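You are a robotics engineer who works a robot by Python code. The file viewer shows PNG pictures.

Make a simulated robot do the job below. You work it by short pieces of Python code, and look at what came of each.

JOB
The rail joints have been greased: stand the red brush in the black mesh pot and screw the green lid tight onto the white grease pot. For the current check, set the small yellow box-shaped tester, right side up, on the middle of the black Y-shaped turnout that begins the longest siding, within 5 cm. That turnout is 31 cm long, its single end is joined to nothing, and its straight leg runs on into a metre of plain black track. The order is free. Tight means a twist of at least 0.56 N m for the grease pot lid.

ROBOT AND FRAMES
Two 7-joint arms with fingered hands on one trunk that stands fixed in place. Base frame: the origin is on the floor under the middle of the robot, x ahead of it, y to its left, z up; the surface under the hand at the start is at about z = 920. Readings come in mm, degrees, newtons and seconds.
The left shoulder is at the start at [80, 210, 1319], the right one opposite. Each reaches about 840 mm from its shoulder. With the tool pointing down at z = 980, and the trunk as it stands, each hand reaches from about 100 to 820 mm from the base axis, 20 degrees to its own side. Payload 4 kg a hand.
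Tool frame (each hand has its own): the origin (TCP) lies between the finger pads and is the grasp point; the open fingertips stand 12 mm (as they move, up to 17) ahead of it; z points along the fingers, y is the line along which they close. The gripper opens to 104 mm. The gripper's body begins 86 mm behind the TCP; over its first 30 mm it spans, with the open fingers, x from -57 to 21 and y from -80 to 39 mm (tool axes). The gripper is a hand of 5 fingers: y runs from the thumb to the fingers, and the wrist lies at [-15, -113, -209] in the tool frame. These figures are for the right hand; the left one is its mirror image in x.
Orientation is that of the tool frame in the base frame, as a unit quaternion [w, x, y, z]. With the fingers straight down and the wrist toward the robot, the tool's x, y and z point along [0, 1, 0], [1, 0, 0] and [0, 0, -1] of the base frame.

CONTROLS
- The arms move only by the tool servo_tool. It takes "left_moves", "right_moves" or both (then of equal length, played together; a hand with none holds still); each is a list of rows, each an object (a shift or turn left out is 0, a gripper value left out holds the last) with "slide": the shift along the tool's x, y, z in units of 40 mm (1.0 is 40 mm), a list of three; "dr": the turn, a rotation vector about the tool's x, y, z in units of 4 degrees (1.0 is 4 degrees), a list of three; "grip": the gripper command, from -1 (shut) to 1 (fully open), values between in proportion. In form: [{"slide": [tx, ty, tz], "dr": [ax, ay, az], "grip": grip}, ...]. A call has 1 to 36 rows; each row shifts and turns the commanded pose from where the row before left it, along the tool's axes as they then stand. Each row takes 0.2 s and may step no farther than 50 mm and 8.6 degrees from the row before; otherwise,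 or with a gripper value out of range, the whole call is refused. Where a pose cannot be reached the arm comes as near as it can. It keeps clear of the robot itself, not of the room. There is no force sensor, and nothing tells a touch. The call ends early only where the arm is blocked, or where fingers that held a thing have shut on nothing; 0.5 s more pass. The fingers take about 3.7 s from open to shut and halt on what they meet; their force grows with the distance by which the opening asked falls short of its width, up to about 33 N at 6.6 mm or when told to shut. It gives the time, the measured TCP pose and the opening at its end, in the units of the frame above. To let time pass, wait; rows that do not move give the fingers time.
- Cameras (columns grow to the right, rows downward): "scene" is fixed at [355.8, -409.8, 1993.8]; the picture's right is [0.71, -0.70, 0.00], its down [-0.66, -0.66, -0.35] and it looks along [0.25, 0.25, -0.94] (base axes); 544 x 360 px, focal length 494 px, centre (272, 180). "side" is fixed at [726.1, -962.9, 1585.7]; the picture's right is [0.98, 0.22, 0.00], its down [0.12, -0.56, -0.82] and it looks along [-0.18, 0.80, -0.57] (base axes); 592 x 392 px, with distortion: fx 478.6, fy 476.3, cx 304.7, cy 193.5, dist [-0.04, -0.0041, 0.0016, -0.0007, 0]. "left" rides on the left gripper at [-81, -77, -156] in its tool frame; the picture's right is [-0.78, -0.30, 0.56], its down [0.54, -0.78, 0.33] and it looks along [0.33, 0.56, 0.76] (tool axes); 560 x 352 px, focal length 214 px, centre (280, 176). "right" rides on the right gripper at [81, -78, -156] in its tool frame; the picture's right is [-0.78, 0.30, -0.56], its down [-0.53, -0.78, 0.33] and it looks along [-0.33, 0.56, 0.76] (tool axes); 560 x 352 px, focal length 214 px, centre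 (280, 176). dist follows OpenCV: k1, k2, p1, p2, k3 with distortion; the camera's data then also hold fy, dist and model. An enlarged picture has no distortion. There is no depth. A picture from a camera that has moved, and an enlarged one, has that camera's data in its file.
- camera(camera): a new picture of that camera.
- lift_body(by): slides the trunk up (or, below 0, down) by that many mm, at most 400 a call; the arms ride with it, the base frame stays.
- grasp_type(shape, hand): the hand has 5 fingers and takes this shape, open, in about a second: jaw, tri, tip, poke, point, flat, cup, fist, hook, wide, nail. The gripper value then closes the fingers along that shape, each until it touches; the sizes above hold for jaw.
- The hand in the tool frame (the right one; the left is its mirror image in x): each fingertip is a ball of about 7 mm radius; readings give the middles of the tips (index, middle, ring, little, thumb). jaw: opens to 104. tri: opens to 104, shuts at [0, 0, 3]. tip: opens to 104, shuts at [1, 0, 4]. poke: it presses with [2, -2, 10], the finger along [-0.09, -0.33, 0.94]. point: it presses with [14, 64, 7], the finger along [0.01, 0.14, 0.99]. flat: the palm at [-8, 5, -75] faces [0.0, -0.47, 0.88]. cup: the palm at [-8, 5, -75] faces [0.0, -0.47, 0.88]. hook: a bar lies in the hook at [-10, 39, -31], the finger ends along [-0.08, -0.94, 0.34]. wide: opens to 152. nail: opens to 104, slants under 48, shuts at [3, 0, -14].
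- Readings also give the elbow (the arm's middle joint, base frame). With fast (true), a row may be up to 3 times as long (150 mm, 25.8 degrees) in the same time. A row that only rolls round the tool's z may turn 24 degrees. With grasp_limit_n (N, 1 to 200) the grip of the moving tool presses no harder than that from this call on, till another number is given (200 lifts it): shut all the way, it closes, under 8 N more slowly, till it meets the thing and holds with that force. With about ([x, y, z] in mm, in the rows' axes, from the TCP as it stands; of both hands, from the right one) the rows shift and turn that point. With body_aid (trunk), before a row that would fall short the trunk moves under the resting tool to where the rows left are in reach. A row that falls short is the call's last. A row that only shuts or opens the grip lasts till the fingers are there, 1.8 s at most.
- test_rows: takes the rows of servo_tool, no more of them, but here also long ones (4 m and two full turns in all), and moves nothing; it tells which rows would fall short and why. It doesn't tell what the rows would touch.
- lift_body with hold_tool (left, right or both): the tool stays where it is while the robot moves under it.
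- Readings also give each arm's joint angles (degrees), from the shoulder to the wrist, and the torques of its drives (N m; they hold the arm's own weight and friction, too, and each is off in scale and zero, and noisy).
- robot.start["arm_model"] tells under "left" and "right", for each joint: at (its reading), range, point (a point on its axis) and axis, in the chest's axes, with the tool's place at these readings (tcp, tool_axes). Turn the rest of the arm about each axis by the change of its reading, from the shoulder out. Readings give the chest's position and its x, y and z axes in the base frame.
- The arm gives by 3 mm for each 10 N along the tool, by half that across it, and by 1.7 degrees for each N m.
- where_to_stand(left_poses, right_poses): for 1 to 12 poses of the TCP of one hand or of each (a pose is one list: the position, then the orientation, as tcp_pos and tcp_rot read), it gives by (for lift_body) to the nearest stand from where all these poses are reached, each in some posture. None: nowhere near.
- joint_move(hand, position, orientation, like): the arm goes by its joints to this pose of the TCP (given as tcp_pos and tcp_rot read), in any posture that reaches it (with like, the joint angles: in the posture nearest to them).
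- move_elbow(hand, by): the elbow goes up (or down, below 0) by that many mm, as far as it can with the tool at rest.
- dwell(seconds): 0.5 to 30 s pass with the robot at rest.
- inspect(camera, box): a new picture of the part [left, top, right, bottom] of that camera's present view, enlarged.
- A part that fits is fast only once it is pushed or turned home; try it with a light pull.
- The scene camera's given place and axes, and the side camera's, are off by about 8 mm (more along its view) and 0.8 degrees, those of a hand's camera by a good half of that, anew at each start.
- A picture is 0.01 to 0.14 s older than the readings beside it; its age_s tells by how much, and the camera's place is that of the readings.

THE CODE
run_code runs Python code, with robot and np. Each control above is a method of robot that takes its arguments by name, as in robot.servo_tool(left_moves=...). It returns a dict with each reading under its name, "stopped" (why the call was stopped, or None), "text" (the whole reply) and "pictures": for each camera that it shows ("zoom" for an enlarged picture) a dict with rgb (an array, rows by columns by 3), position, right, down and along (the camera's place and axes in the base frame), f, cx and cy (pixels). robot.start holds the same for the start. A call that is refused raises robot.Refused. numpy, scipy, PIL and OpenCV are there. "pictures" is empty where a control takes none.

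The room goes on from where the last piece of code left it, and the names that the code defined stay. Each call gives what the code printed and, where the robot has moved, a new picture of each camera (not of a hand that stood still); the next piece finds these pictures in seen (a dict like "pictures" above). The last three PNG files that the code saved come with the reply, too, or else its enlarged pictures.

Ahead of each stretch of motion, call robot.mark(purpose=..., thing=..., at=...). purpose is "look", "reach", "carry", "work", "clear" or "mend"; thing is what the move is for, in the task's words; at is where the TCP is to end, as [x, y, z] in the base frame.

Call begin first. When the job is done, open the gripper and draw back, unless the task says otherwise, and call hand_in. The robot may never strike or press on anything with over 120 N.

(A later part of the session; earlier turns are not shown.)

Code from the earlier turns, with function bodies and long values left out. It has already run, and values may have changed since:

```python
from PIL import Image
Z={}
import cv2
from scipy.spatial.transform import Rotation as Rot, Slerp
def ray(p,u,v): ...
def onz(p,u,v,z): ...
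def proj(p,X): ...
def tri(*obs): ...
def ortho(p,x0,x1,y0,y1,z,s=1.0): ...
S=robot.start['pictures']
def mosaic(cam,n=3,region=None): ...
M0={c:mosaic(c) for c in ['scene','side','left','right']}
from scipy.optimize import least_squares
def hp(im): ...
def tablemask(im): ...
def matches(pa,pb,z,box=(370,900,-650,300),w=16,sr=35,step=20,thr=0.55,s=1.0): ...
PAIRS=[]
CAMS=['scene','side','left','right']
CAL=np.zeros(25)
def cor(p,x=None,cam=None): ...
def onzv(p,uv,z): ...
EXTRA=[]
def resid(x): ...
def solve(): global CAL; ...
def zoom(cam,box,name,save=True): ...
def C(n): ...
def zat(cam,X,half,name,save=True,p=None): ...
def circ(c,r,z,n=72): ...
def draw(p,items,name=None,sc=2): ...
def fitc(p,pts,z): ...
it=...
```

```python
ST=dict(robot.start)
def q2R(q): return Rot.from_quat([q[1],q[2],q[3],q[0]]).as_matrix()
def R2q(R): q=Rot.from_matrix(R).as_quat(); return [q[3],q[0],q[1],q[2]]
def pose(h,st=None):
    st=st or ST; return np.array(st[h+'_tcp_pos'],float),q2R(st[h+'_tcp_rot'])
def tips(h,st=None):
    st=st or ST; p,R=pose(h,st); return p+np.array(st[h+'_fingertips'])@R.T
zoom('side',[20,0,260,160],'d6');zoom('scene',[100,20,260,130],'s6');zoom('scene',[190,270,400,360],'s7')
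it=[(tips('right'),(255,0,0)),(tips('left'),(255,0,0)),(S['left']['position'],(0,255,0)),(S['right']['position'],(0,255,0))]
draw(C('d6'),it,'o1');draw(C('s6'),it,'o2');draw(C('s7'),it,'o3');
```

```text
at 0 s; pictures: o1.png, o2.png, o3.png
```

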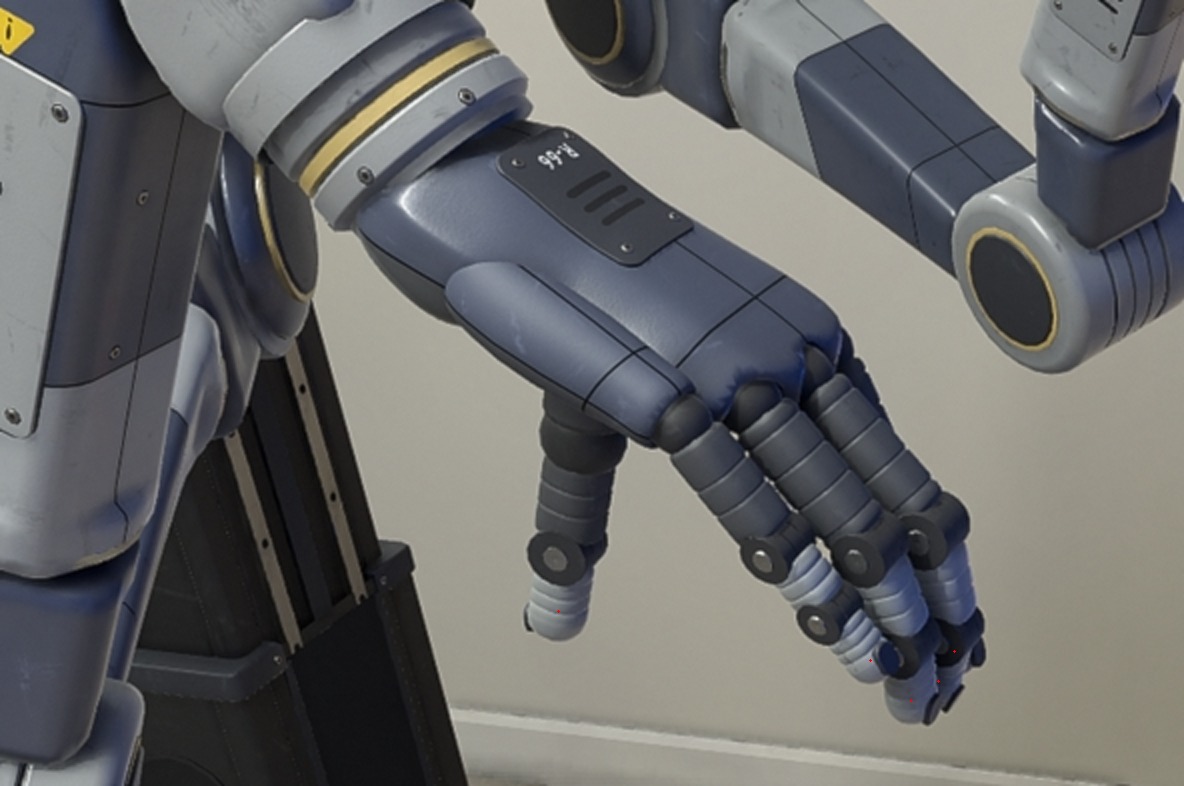

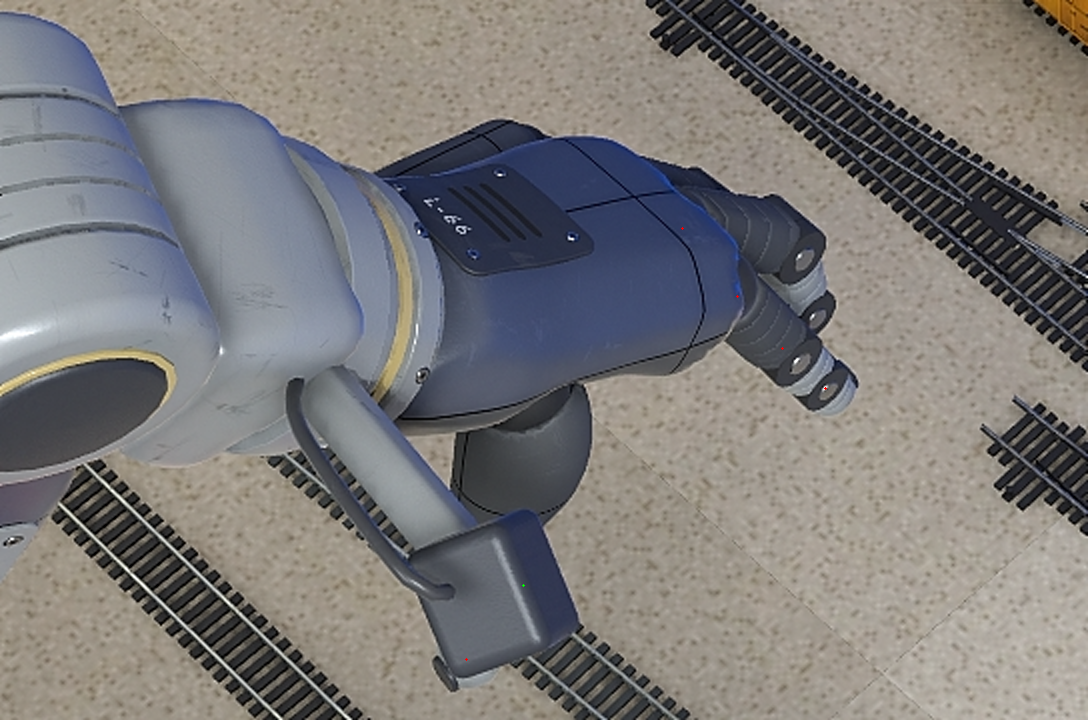

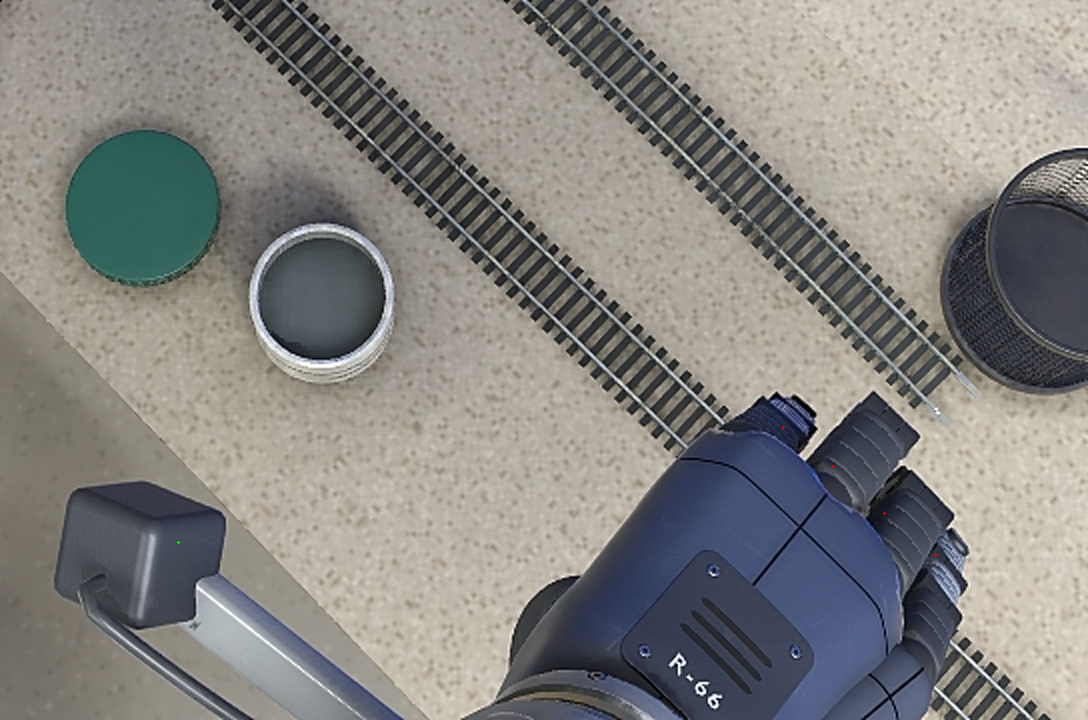

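```python
def ball(c,r,p,n=40):
    d=c-p['position'];d/=np.linalg.norm(d);a=np.cross(d,[0.3,0.2,1]);a/=np.linalg.norm(a);b=np.cross(d,a)
    t=np.linspace(0,2*np.pi,n,endpoint=False);return np.vstack([c+r*(np.outer(np.cos(t),a)+np.outer(np.sin(t),b)),c])
p=cor(M0['right']);draw(p,[(ball(c,7,p),(255,0,0)) for c in tips('right')],'o1',1)
zoom('side',[270,0,390,80],'d7');p=C('d7');draw(p,[(ball(c,7,p),(255,0,0)) for c in tips('left')],'o2',2)
zoom('side',[105,65,240,155],'d8');p=C('d8');draw(p,[(ball(c,7,p),(255,0,0)) for c in tips('right')],'o3',2);
```

```text
at 0 s; pictures: o2.png, d8.png, o3.png
```

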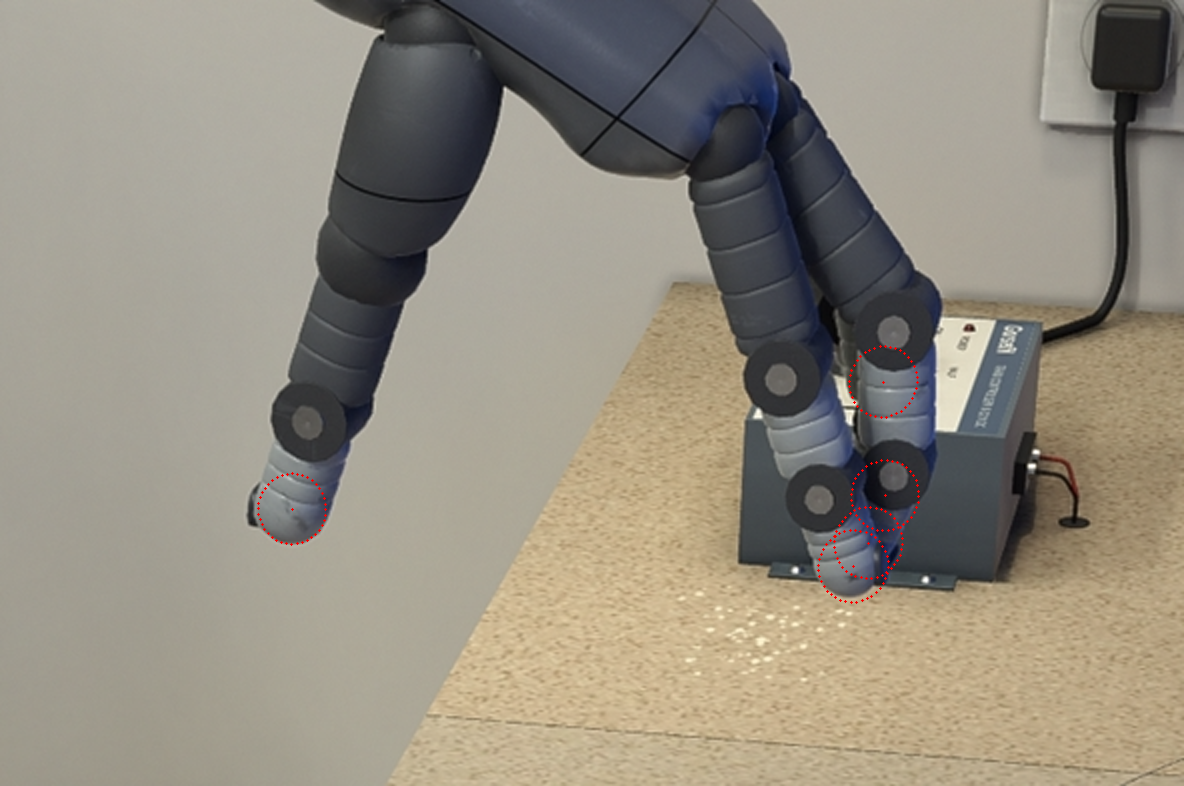

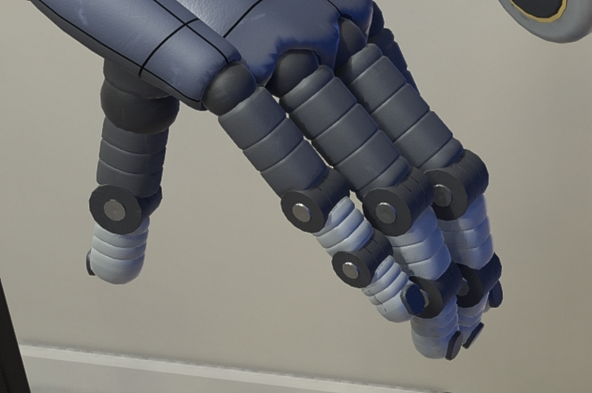

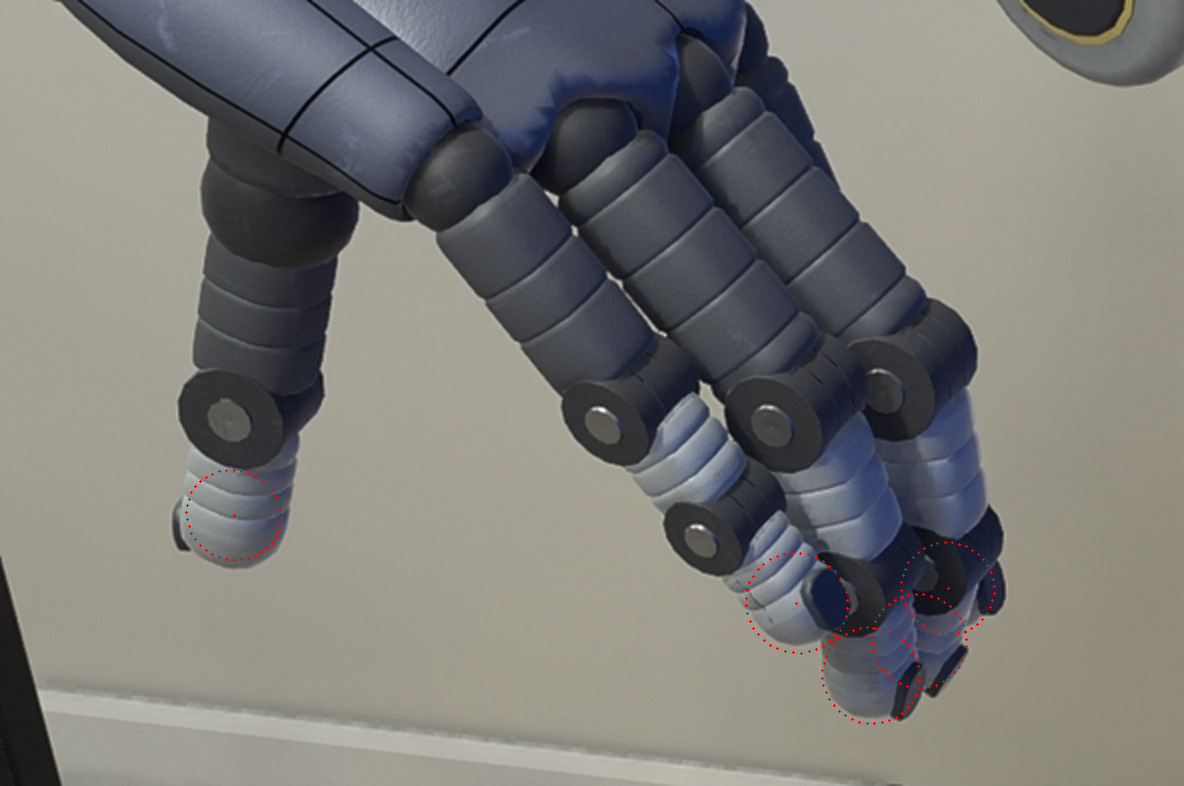

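```python
def Rz(a): return Rot.from_euler('z',a,degrees=True).as_matrix()
def Ry(a): return Rot.from_euler('y',a,degrees=True).as_matrix()
def Rx(a): return Rot.from_euler('x',a,degrees=True).as_matrix()
RD=np.array([[0,1,0],[1,0,0],[0,0,-1.]]).T
def Rdown(psi,al=0,h='right'):
    # psi: azimuth of thumb->fingers; al: lean about the closing line, index side lower
    return Rz(psi)@RD@Ry(-al if h=='right' else al)
CMD={h:pose(h) for h in('left','right')}
def rows_of(start,poses,grips=None):
    p,R=start;rows=[]
    for i,(p2,R2) in enumerate(poses):
        r={'slide':(R.T@(p2-p)/40).tolist(),'dr':(np.degrees(Rot.from_matrix(R.T@R2).as_rotvec())/4).tolist()}
        if grips is not None and grips[i] is not None: r['grip']=float(grips[i])
        rows.append(r);p,R=np.array(p2,float),R2
    return rows
def P(*a): return np.array(a,float)
def test(**kw):
    r=robot.test_rows(**{h+'_moves':rows_of(CMD[h],v) for h,v in kw.items()});print(r['text']);return r
print(Rdown(0,30)); print(Rdown(-110,72,'left'))
POT=P(462.7,-266,0);LID=P(439.6,-181,0)
def Zv(z): return P(0,0,z)
for top in (90,150):
    ps=[(LID+Zv(1000),Rdown(60)),(LID+Zv(935),Rdown(60)),(LID+Zv(990),Rdown(60)),(POT+Zv(990),Rdown(top)),(POT+Zv(968),Rdown(top))]+[(POT+Zv(968),Rdown(a)) for a in range(top-15,-150,-15)]
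    r=test(right=ps)
print(r.keys())
test(left=[(POT+P(-80,30,980),Rdown(-110,72,'left')),(POT+Zv(937),Rdown(-110,72,'left'))]);
```

```text
[[ 0.    1.    0.  ]
 [ 0.87  0.   -0.5 ]
 [-0.5   0.   -0.87]]
[[ 0.29 -0.34  0.89]
 [-0.11 -0.94 -0.33]
 [ 0.95  0.   -0.31]]
every row is in reach
right fingertips at the last pose, as now bent (base frame): [[426.0, -311.0, 965.0], [413.0, -300.0, 964.0], [401.0, -288.0, 968.0], [392.0, -276.0, 987.0], [504.0, -224.0, 966.0]]
every row is in reach
right fingertips at the last pose, as now bent (base frame): [[426.0, -311.0, 965.0], [413.0, -300.0, 964.0], [401.0, -288.0, 968.0], [392.0, -276.0, 987.0], [504.0, -224.0, 966.0]]
dict_keys(['stopped', 'text', 'every row is in reach', 'right fingertips at the last pose, as now bent (base frame)', 'pictures'])
every row is in reach
left fingertips at the last pose, as now bent (base frame): [[443.0, -319.0, 931.0], [448.0, -322.0, 946.0], [449.0, -323.0, 964.0], [438.0, -316.0, 984.0], [484.0, -209.0, 936.0]]
at 0 s; pictures: scene, side
```

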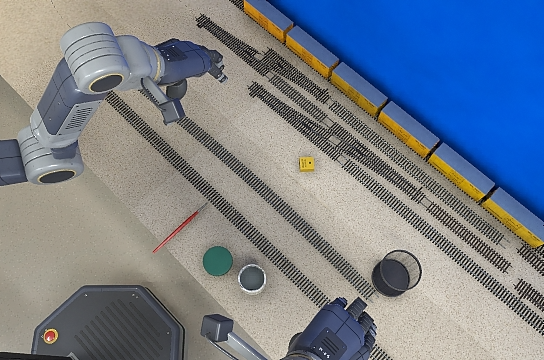

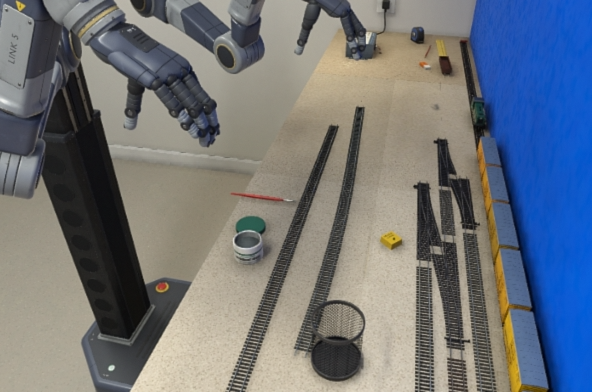

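```python
def upd(r,show=True):
    for k,v in r.items():
        if k not in('pictures',): ST[k]=v
    if show: print(r['text'])
    return r
robot.mark(purpose='reach',thing='green lid',at=[440,-181,935])
r=upd(robot.grasp_type(shape='tri',hand='right'))
zoom('side',[95,45,250,160],'d8',False);p=C('d8');draw(p,[(ball(c,7,p),(255,0,0)) for c in tips('right')],'o3',2);
```

```text
clock: 0.9
left_tcp_pos: [574.7, -29.5, 1277.0]
left_tcp_rot: [-0.002, 0.706, 0.708, -0.001]
left_width: 103.7
left_shape: jaw
left_fingertips: [[-6.2, 58.2, 3.4], [11.2, 59.2, 4.3], [28.8, 60.2, 0.1], [42.9, 56.8, -19.0], [0.0, -59.8, 2.4]]
left_joint angles: [-25.0, 76.6, -8.9, 69.6, -9.4, -113.0, 23.3]
left_joint torques: [0.11, 17.0, -0.43, 3.94, -0.14, 0.76, -0.35]
left_elbow: [341.3, 92.0, 1231.8]
right_tcp_pos: [433.7, -432.6, 1295.7]
right_tcp_rot: [-0.002, 0.707, 0.707, 0.0]
right_width: 102.3
right_shape: tri
right_fingertips: [[8.3, 58.2, 3.1], [-9.0, 58.9, 4.4], [-25.1, -8.8, -49.8], [-36.5, -9.7, -55.8], [0.1, -59.2, 0.9]]
right_joint angles: [66.4, 77.7, -26.2, 93.0, 64.8, -115.5, 3.1]
right_joint torques: [0.28, 12.47, 3.74, 1.49, -0.05, 0.48, -0.05]
right_elbow: [189.9, -476.1, 1236.7]
trunk travel left (down, up): [-694.0, 146.0]
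chest position: [3.7, -1.8, 1317.9]
chest axes: [[1.0, 0.0, -0.0027], [0.0, 1.0, 0.0017], [0.0027, -0.0017, 1.0]]
at 1 s; pictures: scene, side, o3.png
```

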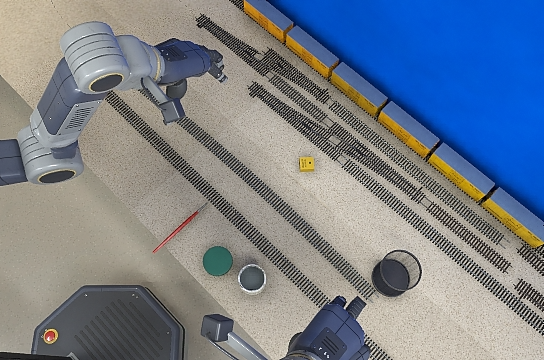

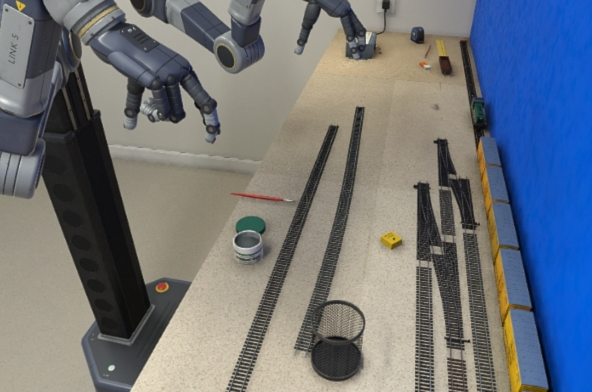

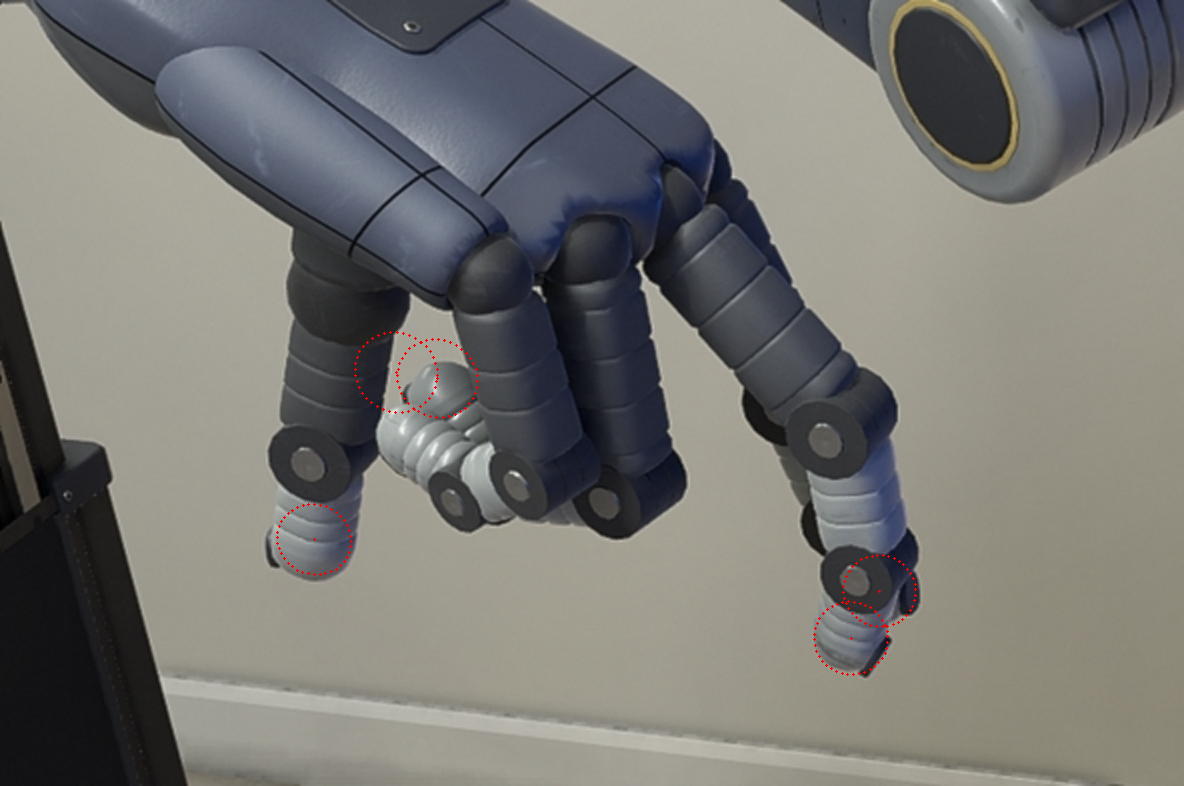

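```python
r=robot.camera(camera='right');print(r['text'])
zoom('side',[95,45,250,160],'d8',False);p=C('d8')
pp,RR=pose('right')
grid=np.array([[-26,y,z] for y in range(-40,61,10) for z in range(-80,1,10)])
draw(p,[(ball(c,7,p),(255,0,0)) for c in tips('right')]+[(pp+grid@RR.T,(0,255,0)),(pp+RR@P(-26,0,0),(255,255,0))],'o3',2)
zoom('right',[200,100,440,310],'r8',False);p=C('r8');draw(p,[(ball(c,7,p),(255,0,0)) for c in tips('right')],'o2',2);
```

```text
taken
at 1 s; pictures: o3.png, o2.png
```

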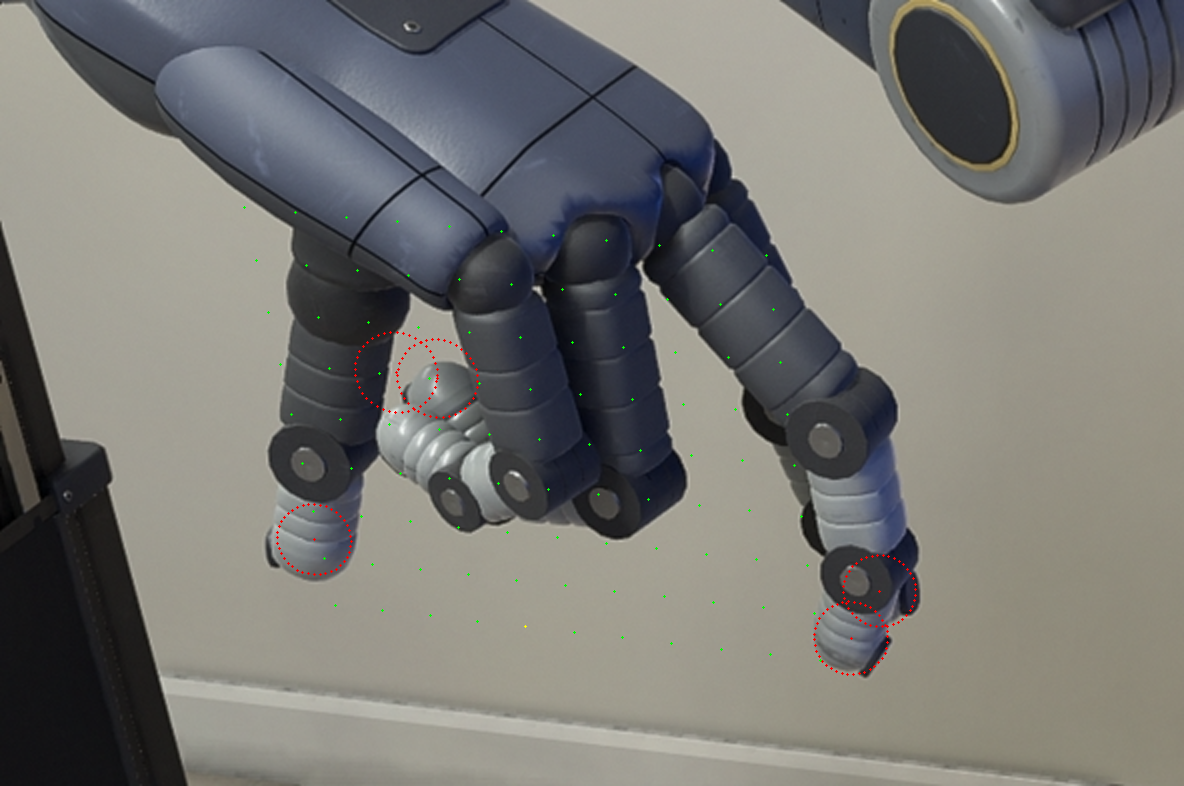

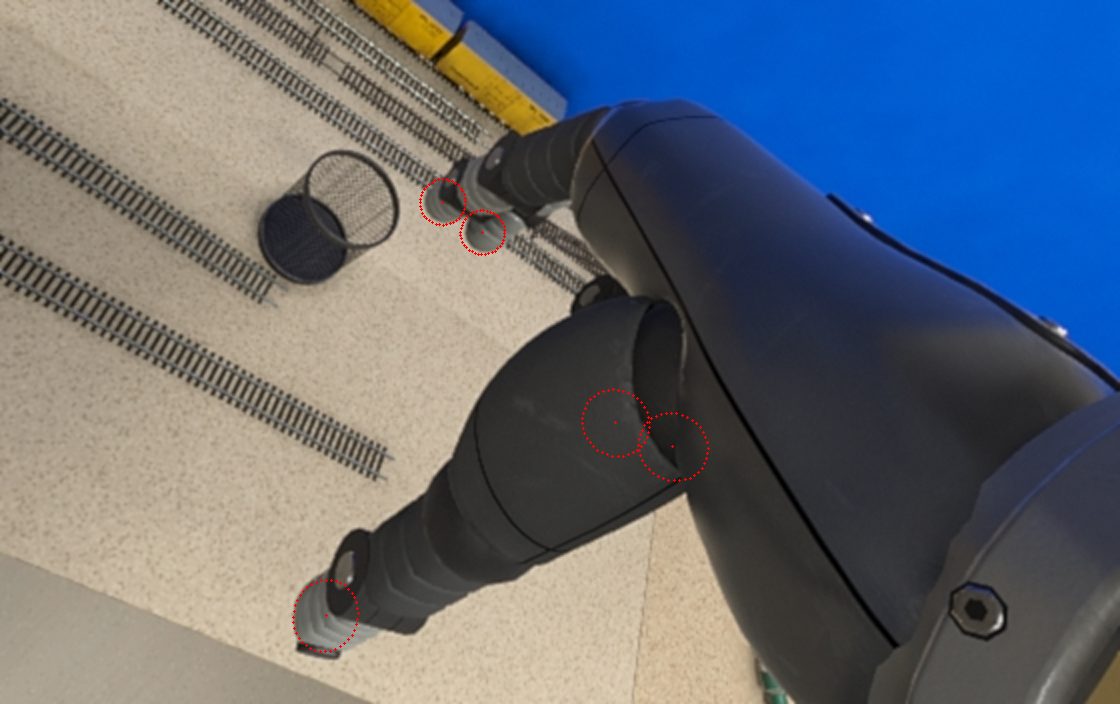

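```python
AM=robot.start['arm_model']
def fk(h,q,chest=None,full=False):
    m=AM[h];R=np.eye(3);t=np.zeros(3);pts=[];axs=[]
    cp=np.array(ST['chest position']) if chest is None else chest;CR=np.array(ST['chest axes']).T
    for i in range(7):
        a=np.array(m['axis'][i]);a=a/np.linalg.norm(a);p=np.array(m['point'][i])
        pts.append(cp+CR@(R@p+t));axs.append(CR@R@a)
        Ri=Rot.from_rotvec(a*np.radians(q[i]-m['at'][i])).as_matrix()
        t=R@(p-Ri@p)+t;R=R@Ri
    p=cp+CR@(R@np.array(m['tcp'])+t);Rt=CR@R@np.array(m['tool_axes']).T
    return (p,Rt,np.array(pts),np.array(axs)) if full else (p,Rt)
print(fk('right',ST['right_joint angles']),pose('right'))
def ik(h,p,R,q0,chest=None):
    rg=np.array(AM[h]['range']);mid=rg.mean(1);half=(rg[:,1]-rg[:,0])/2
    def f(q):
        a,b=fk(h,q,chest)
        return np.concatenate([a-p,np.degrees(Rot.from_matrix(b.T@R).as_rotvec())*3,(q-q0)*0.01,((q-mid)/half)**3*0.5])
    s=least_squares(f,np.clip(q0,rg[:,0]+.1,rg[:,1]-.1),bounds=(rg[:,0],rg[:,1]));return s.x,np.linalg.norm(s.fun[:6])
q=np.array(ST['right_joint angles'])
p0,R0=pose('right')
for s in np.linspace(0,1,9)[1:]:
    q,e=ik('right',p0+(LID+Zv(940)-p0)*s,Rdown(150*s),q);print(round(150*s),q.round(),round(e,1),fk('right',q,full=True)[2][3].round())
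for a in range(150,-200,-25):
    q,e=ik('right',POT+Zv(968),Rdown(a),q);print(a,q.round(),round(e,1),fk('right',q,full=True)[2][3].round())
for top in (150,175):
    ps=[(LID+Zv(1000),Rdown(top)),(LID+Zv(935),Rdown(top)),(LID+Zv(990),Rdown(top)),(POT+Zv(990),Rdown(top)),(POT+Zv(968),Rdown(top))]+[(POT+Zv(968),Rdown(a)) for a in range(top-15,-220,-15)]
    r=test(right=ps)
```

```text
(array([ 431.19, -430.88, 1296.78]), array([[ 0.,  1.,  0.],
       [ 1., -0., -0.],
       [-0.,  0., -1.]])) (array([ 433.7, -432.6, 1295.7]), array([[ 0.,  1., -0.],
       [ 1.,  0.,  0.],
       [ 0., -0., -1.]]))
19 [  72.   74.  -36.   95.   78. -106.   -9.] 0.0 [ 157. -482. 1218.]
38 [  74.   70.  -45.   94.   87. -101.  -25.] 0.0 [ 144. -480. 1204.]
56 [ 73.  68. -54.  92.  94. -98. -41.] 0.0 [ 144. -477. 1196.]
75 [ 70.  68. -63.  89.  99. -97. -58.] 0.0 [ 156. -473. 1196.]
94 [ 65.  68. -72.  84. 102. -96. -75.] 0.0 [ 182. -467. 1200.]
112 [ 57.  69. -80.  77. 104. -97. -91.] 0.0 [ 217. -452. 1205.]
131 [  46.   69.  -87.   70.  104.  -97. -107.] 0.0 [ 258. -426. 1208.]
150 [  35.   68.  -92.   62.  103.  -98. -122.] 0.0 [ 297. -385. 1206.]
150 [  39.   74.  -94.   53.  106. -104. -134.] 0.0 [ 291. -408. 1238.]
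125 [  48.   72.  -91.   59.  109.  -95. -114.] 0.0 [ 256. -435. 1226.]
100 [ 58.  69. -90.  69. 107. -83. -92.] 0.0 [ 210. -458. 1208.]
75 [ 68.  64. -90.  81.  99. -70. -69.] 0.0 [ 161. -469. 1189.]
50 [ 77.  60. -92.  93.  82. -60. -39.] 0.0 [ 119. -467. 1167.]
25 [ 82.  50. -92. 104.  55. -60.  -6.] 0.0 [  92. -441. 1127.]
0 [ 81.  39. -91. 110.  27. -70.  22.] 0.0 [  89. -400. 1085.]
-25 [ 72.  31. -86. 111.   5. -85.  47.] 0.0 [ 109. -362. 1060.]
-50 [  55.   30.  -76.  106.   -6. -101.   70.] 0.0 [ 148. -339. 1055.]
-75 [  33.   28.  -55.   96.  -16. -115.   86.] 0.0 [ 183. -295. 1049.]
-100 [ -20.   29.   16.   85.  -49. -115.   86.] 0.0 [ 197. -161. 1046.]
-125 [ -32.   43.   45.   73.  -67. -115.  100.] 0.0 [ 237.  -96. 1088.]
-150 [ -30.   56.   63.   62.  -80. -115.  120.] 0.0 [ 282.  -71. 1144.]
-175 [ -24.   67.   80.   55.  -87. -115.  142.] 0.0 [ 322.  -79. 1197.]
every row is in reach
right fingertips at the last pose, as now bent (base frame): [[408.0, -244.0, 965.0], [416.0, -229.0, 964.0], [482.0, -248.0, 1018.0], [488.0, -239.0, 1023.0], [514.0, -295.0, 966.0]]
every row is in reach
right fingertips at the last pose, as now bent (base frame): [[410.0, -239.0, 965.0], [419.0, -225.0, 964.0], [483.0, -250.0, 1018.0], [490.0, -241.0, 1023.0], [511.0, -300.0, 966.0]]
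at 1 s; pictures: scene, side
```

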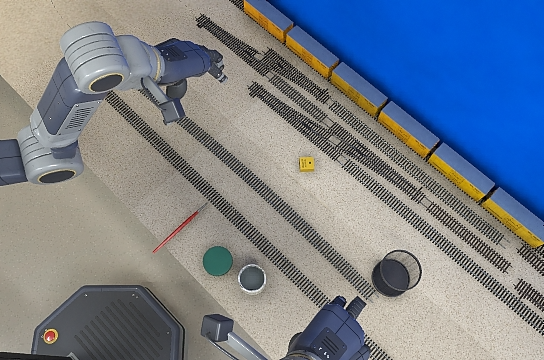

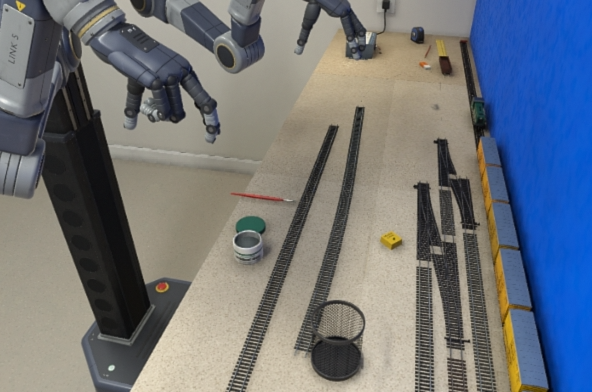

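```python
def G(w): return float(np.clip(2*w/104-1,-1,1))
def bez(pts,s):
    pts=[np.array(p,float) for p in pts]
    while len(pts)>1: pts=[a+(b-a)*s for a,b in zip(pts,pts[1:])]
    return pts[0]
def sample(f,vmax=40,wmax=8.0,n=None,ramp=2):
    ss=np.linspace(0,1,401);ps=[f(s) for s in ss]
    d=[max(np.linalg.norm(b[0]-a[0])/vmax,np.degrees(Rot.from_matrix(a[1].T@b[1]).magnitude())/wmax)+1e-9 for a,b in zip(ps,ps[1:])]
    L=np.r_[0,np.cumsum(d)]
    def prof(n):
        i=np.arange(n);return np.minimum(1,np.minimum(i+1,n-i)/(ramp+1))
    if n is None:
        n=1
        while prof(n).sum()<L[-1]: n+=1
    c=np.cumsum(prof(n));c=c/c[-1]*L[-1]
    return [f(s) for s in np.interp(c,L,ss)]
def slerp(Ra,Rb,s): return Ra@Rot.from_rotvec(Rot.from_matrix(Ra.T@Rb).as_rotvec()*s).as_matrix()
def line(h,p,R=None,via=(),**k):
    p0,R0=CMD[h];R=R0 if R is None else R
    return sample(lambda s:(bez([p0,*via,p],s),slerp(R0,R,s)),**k)
LOG=[]
def brief(h):
    p,R=pose(h);e=np.degrees(Rot.from_matrix(R@CMD[h][1].T).as_rotvec())
    print(h,'t',ST['clock'],'p',p,'dp',p-CMD[h][0],'drot',e,'w',ST[h+'_width'],'\n   q',ST[h+'_joint angles'],'tau',ST[h+'_joint torques'],'elbow',ST[h+'_elbow'],'chest',ST['chest position'][2],'\n   tips',ST[h+'_fingertips'])
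def go(right=None,left=None,rg=None,lg=None,show=True,**kw):
    a={}
    for h,ps,g in(('right',right,rg),('left',left,lg)):
        if ps is None: continue
        if g is not None and np.isscalar(g): g=[g]*len(ps)
        a[h+'_moves']=rows_of(CMD[h],ps,g)
    r=robot.servo_tool(**a,**kw);upd(r,False)
    for h,ps in(('right',right),('left',left)):
        if ps is not None:
            CMD[h]=ps[-1]
            if show: brief(h)
    LOG.append((dict(CMD),dict(ST)))
    if r['stopped']:
        print('STOPPED',r['text'])
        for h,ps in(('right',right),('left',left)):
            if ps is not None: CMD[h]=pose(h)
        raise RuntimeError('stopped')
    return r
p0,R0=CMD['right'];E0=R0@Rdown(0).T
tgt=LID+Zv(980)
ps=sample(lambda s:(bez([p0,LID+Zv(1120),tgt],s),slerp(E0,np.eye(3),s)@Rdown(160*s)),wmax=8.3)
print(len(ps))
r=go(right=ps,rg=G(80));print(r['text'])
```

```text
22
right t 6.4 p [ 439.3 -181.   979.1] dp [-0.3  0.  -0.9] drot [-0.13  0.19  0.05] w 80.4 
   q [32.7, 70.8, -88.6, 64.5, 101.7, -105.6, -125.0] tau [0.36, 12.18, 5.44, 2.59, 0.47, -0.61, -0.02] elbow [308.8, -378.1, 1221.3] chest 1318.1 
   tips [[8.6, 47.3, 4.7], [-8.6, 47.0, 3.4], [-25.0, -6.7, -54.8], [-36.1, -8.6, -61.6], [-0.3, -47.6, 2.8]]
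clock: 6.4
left_tcp_pos: [574.7, -29.5, 1276.5]
left_tcp_rot: [-0.002, 0.706, 0.708, -0.001]
left_width: 103.7
left_shape: jaw
left_fingertips: [[-6.2, 58.2, 3.4], [11.2, 59.2, 4.3], [28.8, 60.2, 0.1], [42.9, 56.8, -19.0], [0.0, -59.8, 2.4]]
left_joint angles: [-25.1, 76.5, -8.9, 69.7, -9.5, -113.0, 23.4]
left_joint torques: [0.03, 17.12, -0.33, 4.02, -0.16, 0.78, -0.36]
left_elbow: [339.7, 91.3, 1230.0]
right_tcp_pos: [439.3, -181.0, 979.1]
right_tcp_rot: [-0.002, -0.574, 0.819, 0.0]
right_width: 80.4
right_shape: tri
right_fingertips: [[8.6, 47.3, 4.7], [-8.6, 47.0, 3.4], [-25.0, -6.7, -54.8], [-36.1, -8.6, -61.6], [-0.3, -47.6, 2.8]]
right_joint angles: [32.7, 70.8, -88.6, 64.5, 101.7, -105.6, -125.0]
right_joint torques: [0.36, 12.18, 5.44, 2.59, 0.47, -0.61, -0.02]
right_elbow: [308.8, -378.1, 1221.3]
right joints allow a turn about the tool's z of: [210.0, -60.0]
trunk travel left (down, up): [-694.0, 146.0]
chest position: [4.8, -2.0, 1318.1]
chest axes: [[1.0, 0.0, -0.0032], [0.0, 1.0, 0.001], [0.0032, -0.001, 1.0]]
at 6 s; pictures: scene, right, side
```

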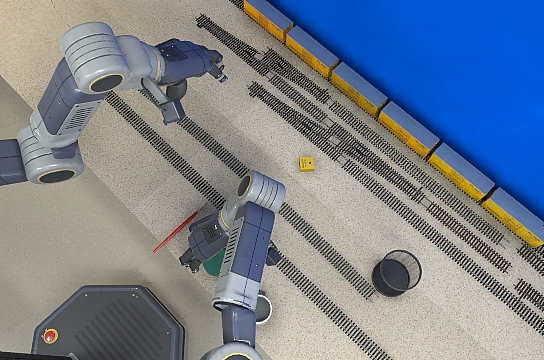

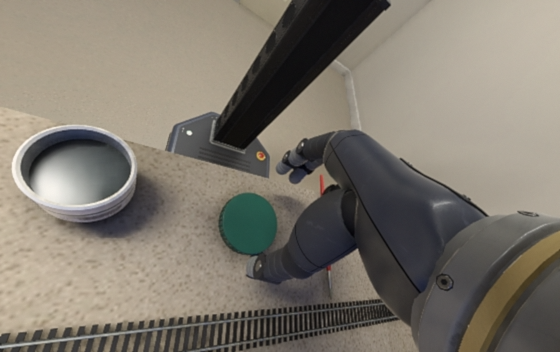

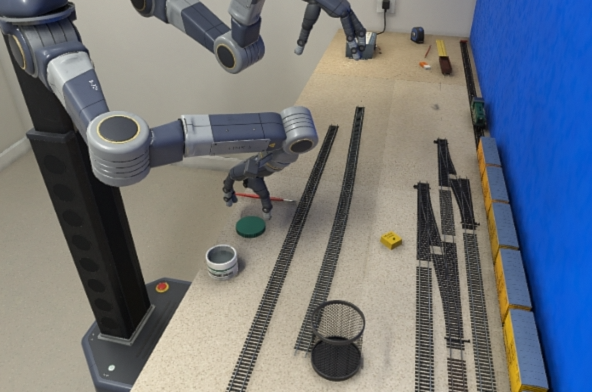

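```python
M1=mosaic('right',n=2)
m=matches(cor(M0['right']),cor(M1),CAL[24],box=(380,560,-400,-60),w=9,sr=8,step=8,thr=.6)
print(len(m[0]));PAIRS.append((M0['right'],M1,m[0],m[1]))
m=matches(cor(M0['scene']),cor(M1),CAL[24],box=(380,560,-400,-60),w=9,sr=8,step=8,thr=.6)
print(len(m[0]));PAIRS.append((M0['scene'],M1,m[0],m[1]))
solve()
a=seen['side']['rgb'];b=S['side']['rgb'];c=seen['scene']['rgb'];d=S['scene']['rgb']
Image.fromarray(np.hstack([cv2.absdiff(a,b)[:360],cv2.absdiff(c,d)])).save('o1.png')
zoom('side',[185,170,300,290],'d9',False);p=C('d9');draw(p,[(ball(c,7,p),(255,0,0)) for c in tips('right')]+[(circ(LID,32.3,935),(255,0,255)),(circ(POT,29.3,967),(255,255,0))],'o2',2)
Image.fromarray(M1['rgb']).save('o3.png')
mind=min(np.linalg.norm((pp+RR@np.array(t))-(POT+Zv(967))) for pp,RR in ps for t in ST['right_fingertips']);print('nearest tip to old pot top centre',mind)
```

```text
60
67
[[ 4.37  1.48 -5.04  0.4   0.68  0.52]
 [ 7.53 -6.8   9.39 -0.01  0.02 -0.01]
 [-2.17  3.28  5.29 -0.15 -0.23  0.52]
 [ 1.46  2.27 -0.16  0.    0.11 -0.04]]
921.7476080136876
sd
[[1.41 1.38 1.95 0.07 0.09 0.14]
 [1.89 1.74 1.39 0.03 0.13 0.09]
 [1.2  1.03 1.6  0.11 0.08 0.12]
 [1.15 0.74 1.54 0.09 0.07 0.12]]
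2.023150625239078
scene side 216 [ 0.01 -0.01] [0.06 0.12]
scene left 189 [0. 0.] [0.06 0.05]
scene right 182 [0.   0.01] [0.04 0.06]
left right 147 [0. 0.] [0.05 0.05]
side right 166 [ 0.01 -0.01] [0.05 0.13]
right right 60 [0.01 0.  ] [0.16 0.12]
scene right 67 [-0.01 -0.01] [0.14 0.12]
nearest tip to old pot top centre 68.73253234313913
at 6 s; pictures: o1.png, o2.png, o3.png
```

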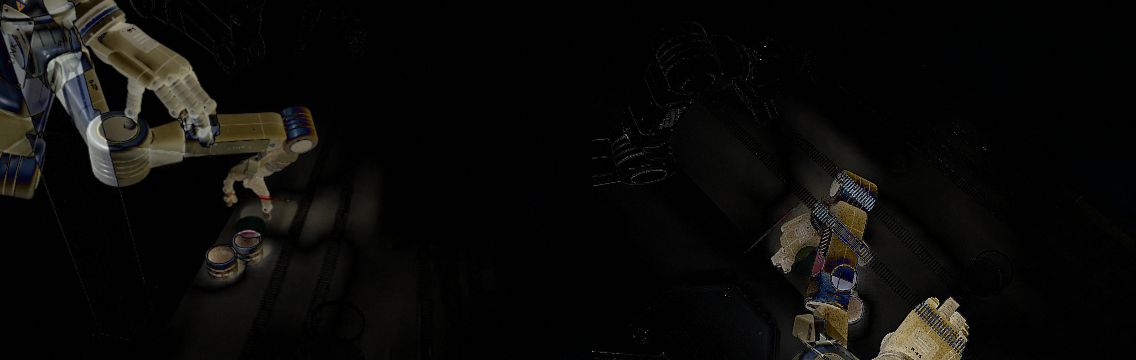

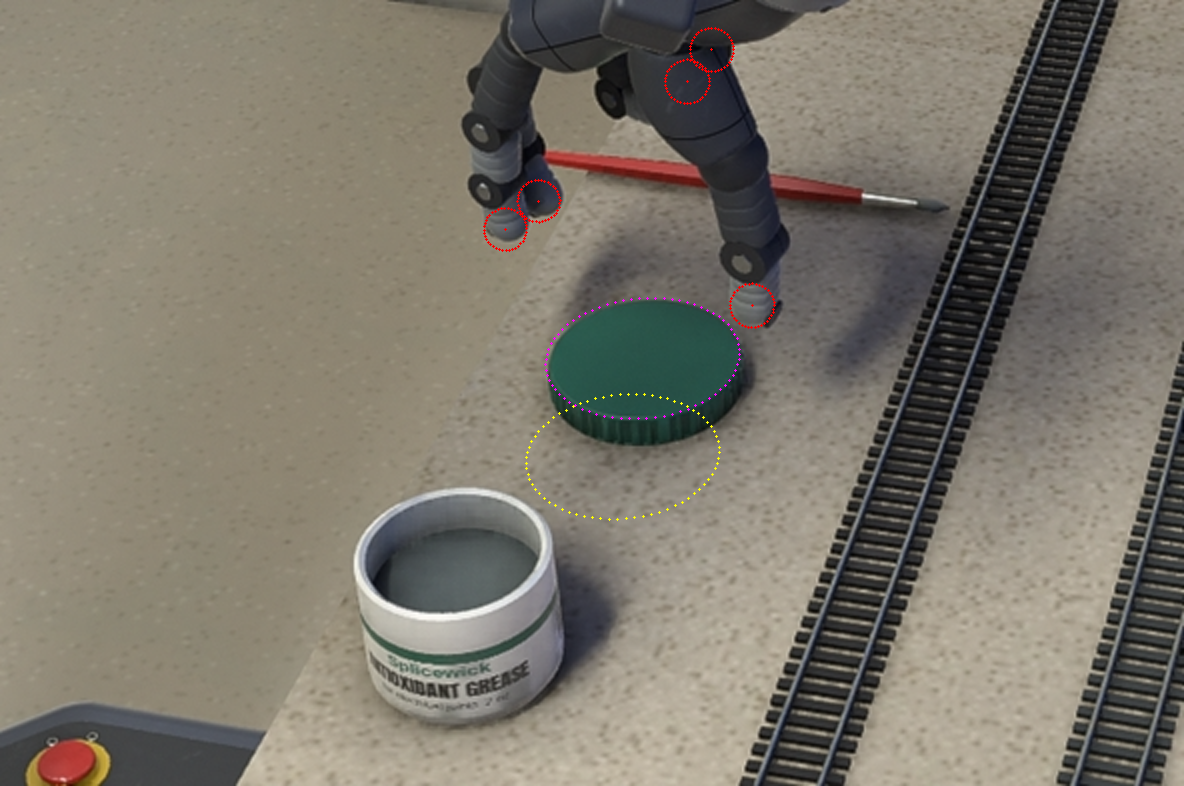

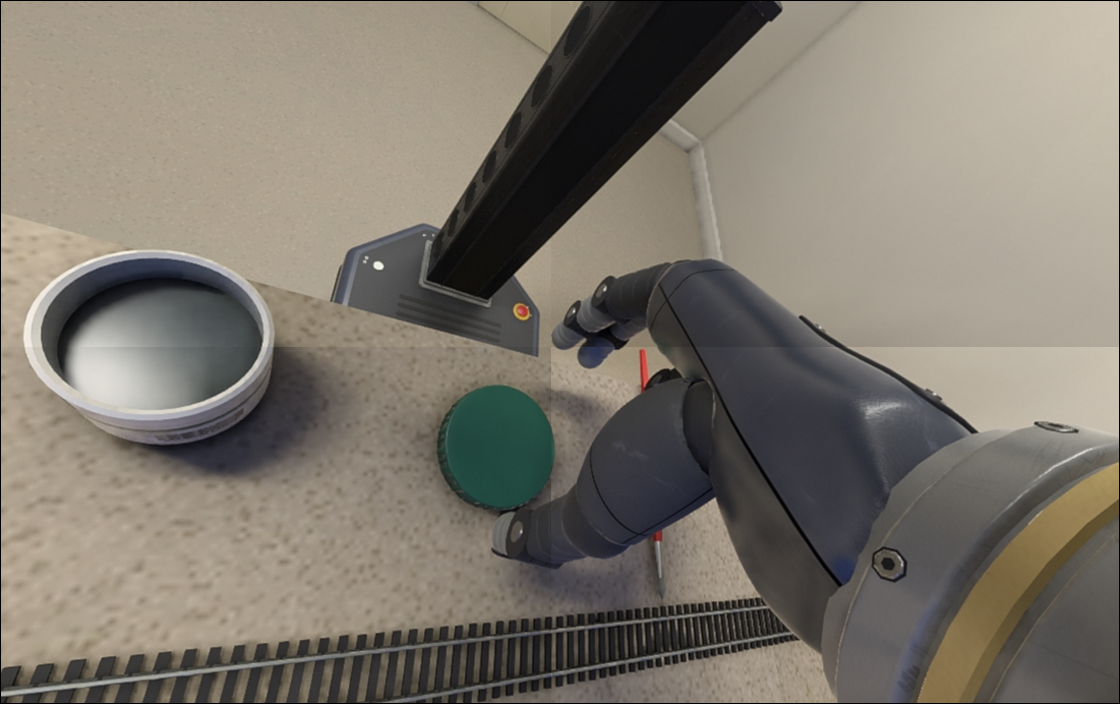

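```python
def fit3(obs,x0):
    def f(x):
        return np.concatenate([np.linalg.norm(onzv(p,pts,x[2])[:,:2]-x[:2],axis=1)-x[3] for p,pts in obs])
    s=least_squares(f,x0);return s.x,s.fun
h2=lambda L:np.array(L,float)/2
potin=fit3([(cor(M1),[(43,338),(152,258),(263,333),(165,411),(80,394),(75,281),(230,283),(236,387)]),(C('d9'),h2([(366,560),(455,497),(541,548),(452,612)]))],[430,-310,966,26]);print(potin)
lidf=fit3([(cor(M1),[(446,447),(497,385),(555,449),(503,508)]),(C('d9'),h2([(547,362),(645,298),(742,353),(640,418)]))],[440,-181,934,32]);print(lidf)
print('edge',onzv(cor(M1),[(2,213),(330,300),(537,356)],CAL[24]))
zat('right',P(*potin[0][:3]),60,'ra',False,p=seen['right']);zat('right',LID+Zv(932),40,'rb',False,p=seen['right']);zat('side',P(435,-250,940),36,'da',False,p=seen['side'])
c=potin[0];l=lidf[0]
it=[(circ(c,c[3],c[2]),(255,0,0)),(circ(c,29.3,c[2]-1),(255,255,0)),(circ(l,l[3],l[2]),(255,0,255)),(circ(l,l[3]+.4,CAL[24]),(255,255,255))]
draw(C('ra'),it,'o1');draw(C('rb'),it,'o2');draw(C('da'),it,'o3');
```

```text
(array([ 427.45, -317.15,  965.3 ,   25.65]), array([-0.25,  0.62,  0.02,  0.28,  0.21,  0.18, -0.67,  0.78,  0.28, -0.44, -0.51, -0.49]))
(array([ 439.57, -179.33,  933.83,   32.07]), array([-0.3 , -0.32, -0.5 , -0.09,  0.54,  0.23,  0.41,  0.04]))
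edge [[ 379.78 -382.21  921.75]
 [ 378.96 -273.74  921.75]
 [ 378.83 -154.57  921.75]]
at 6 s; pictures: o1.png, o2.png, o3.png
```

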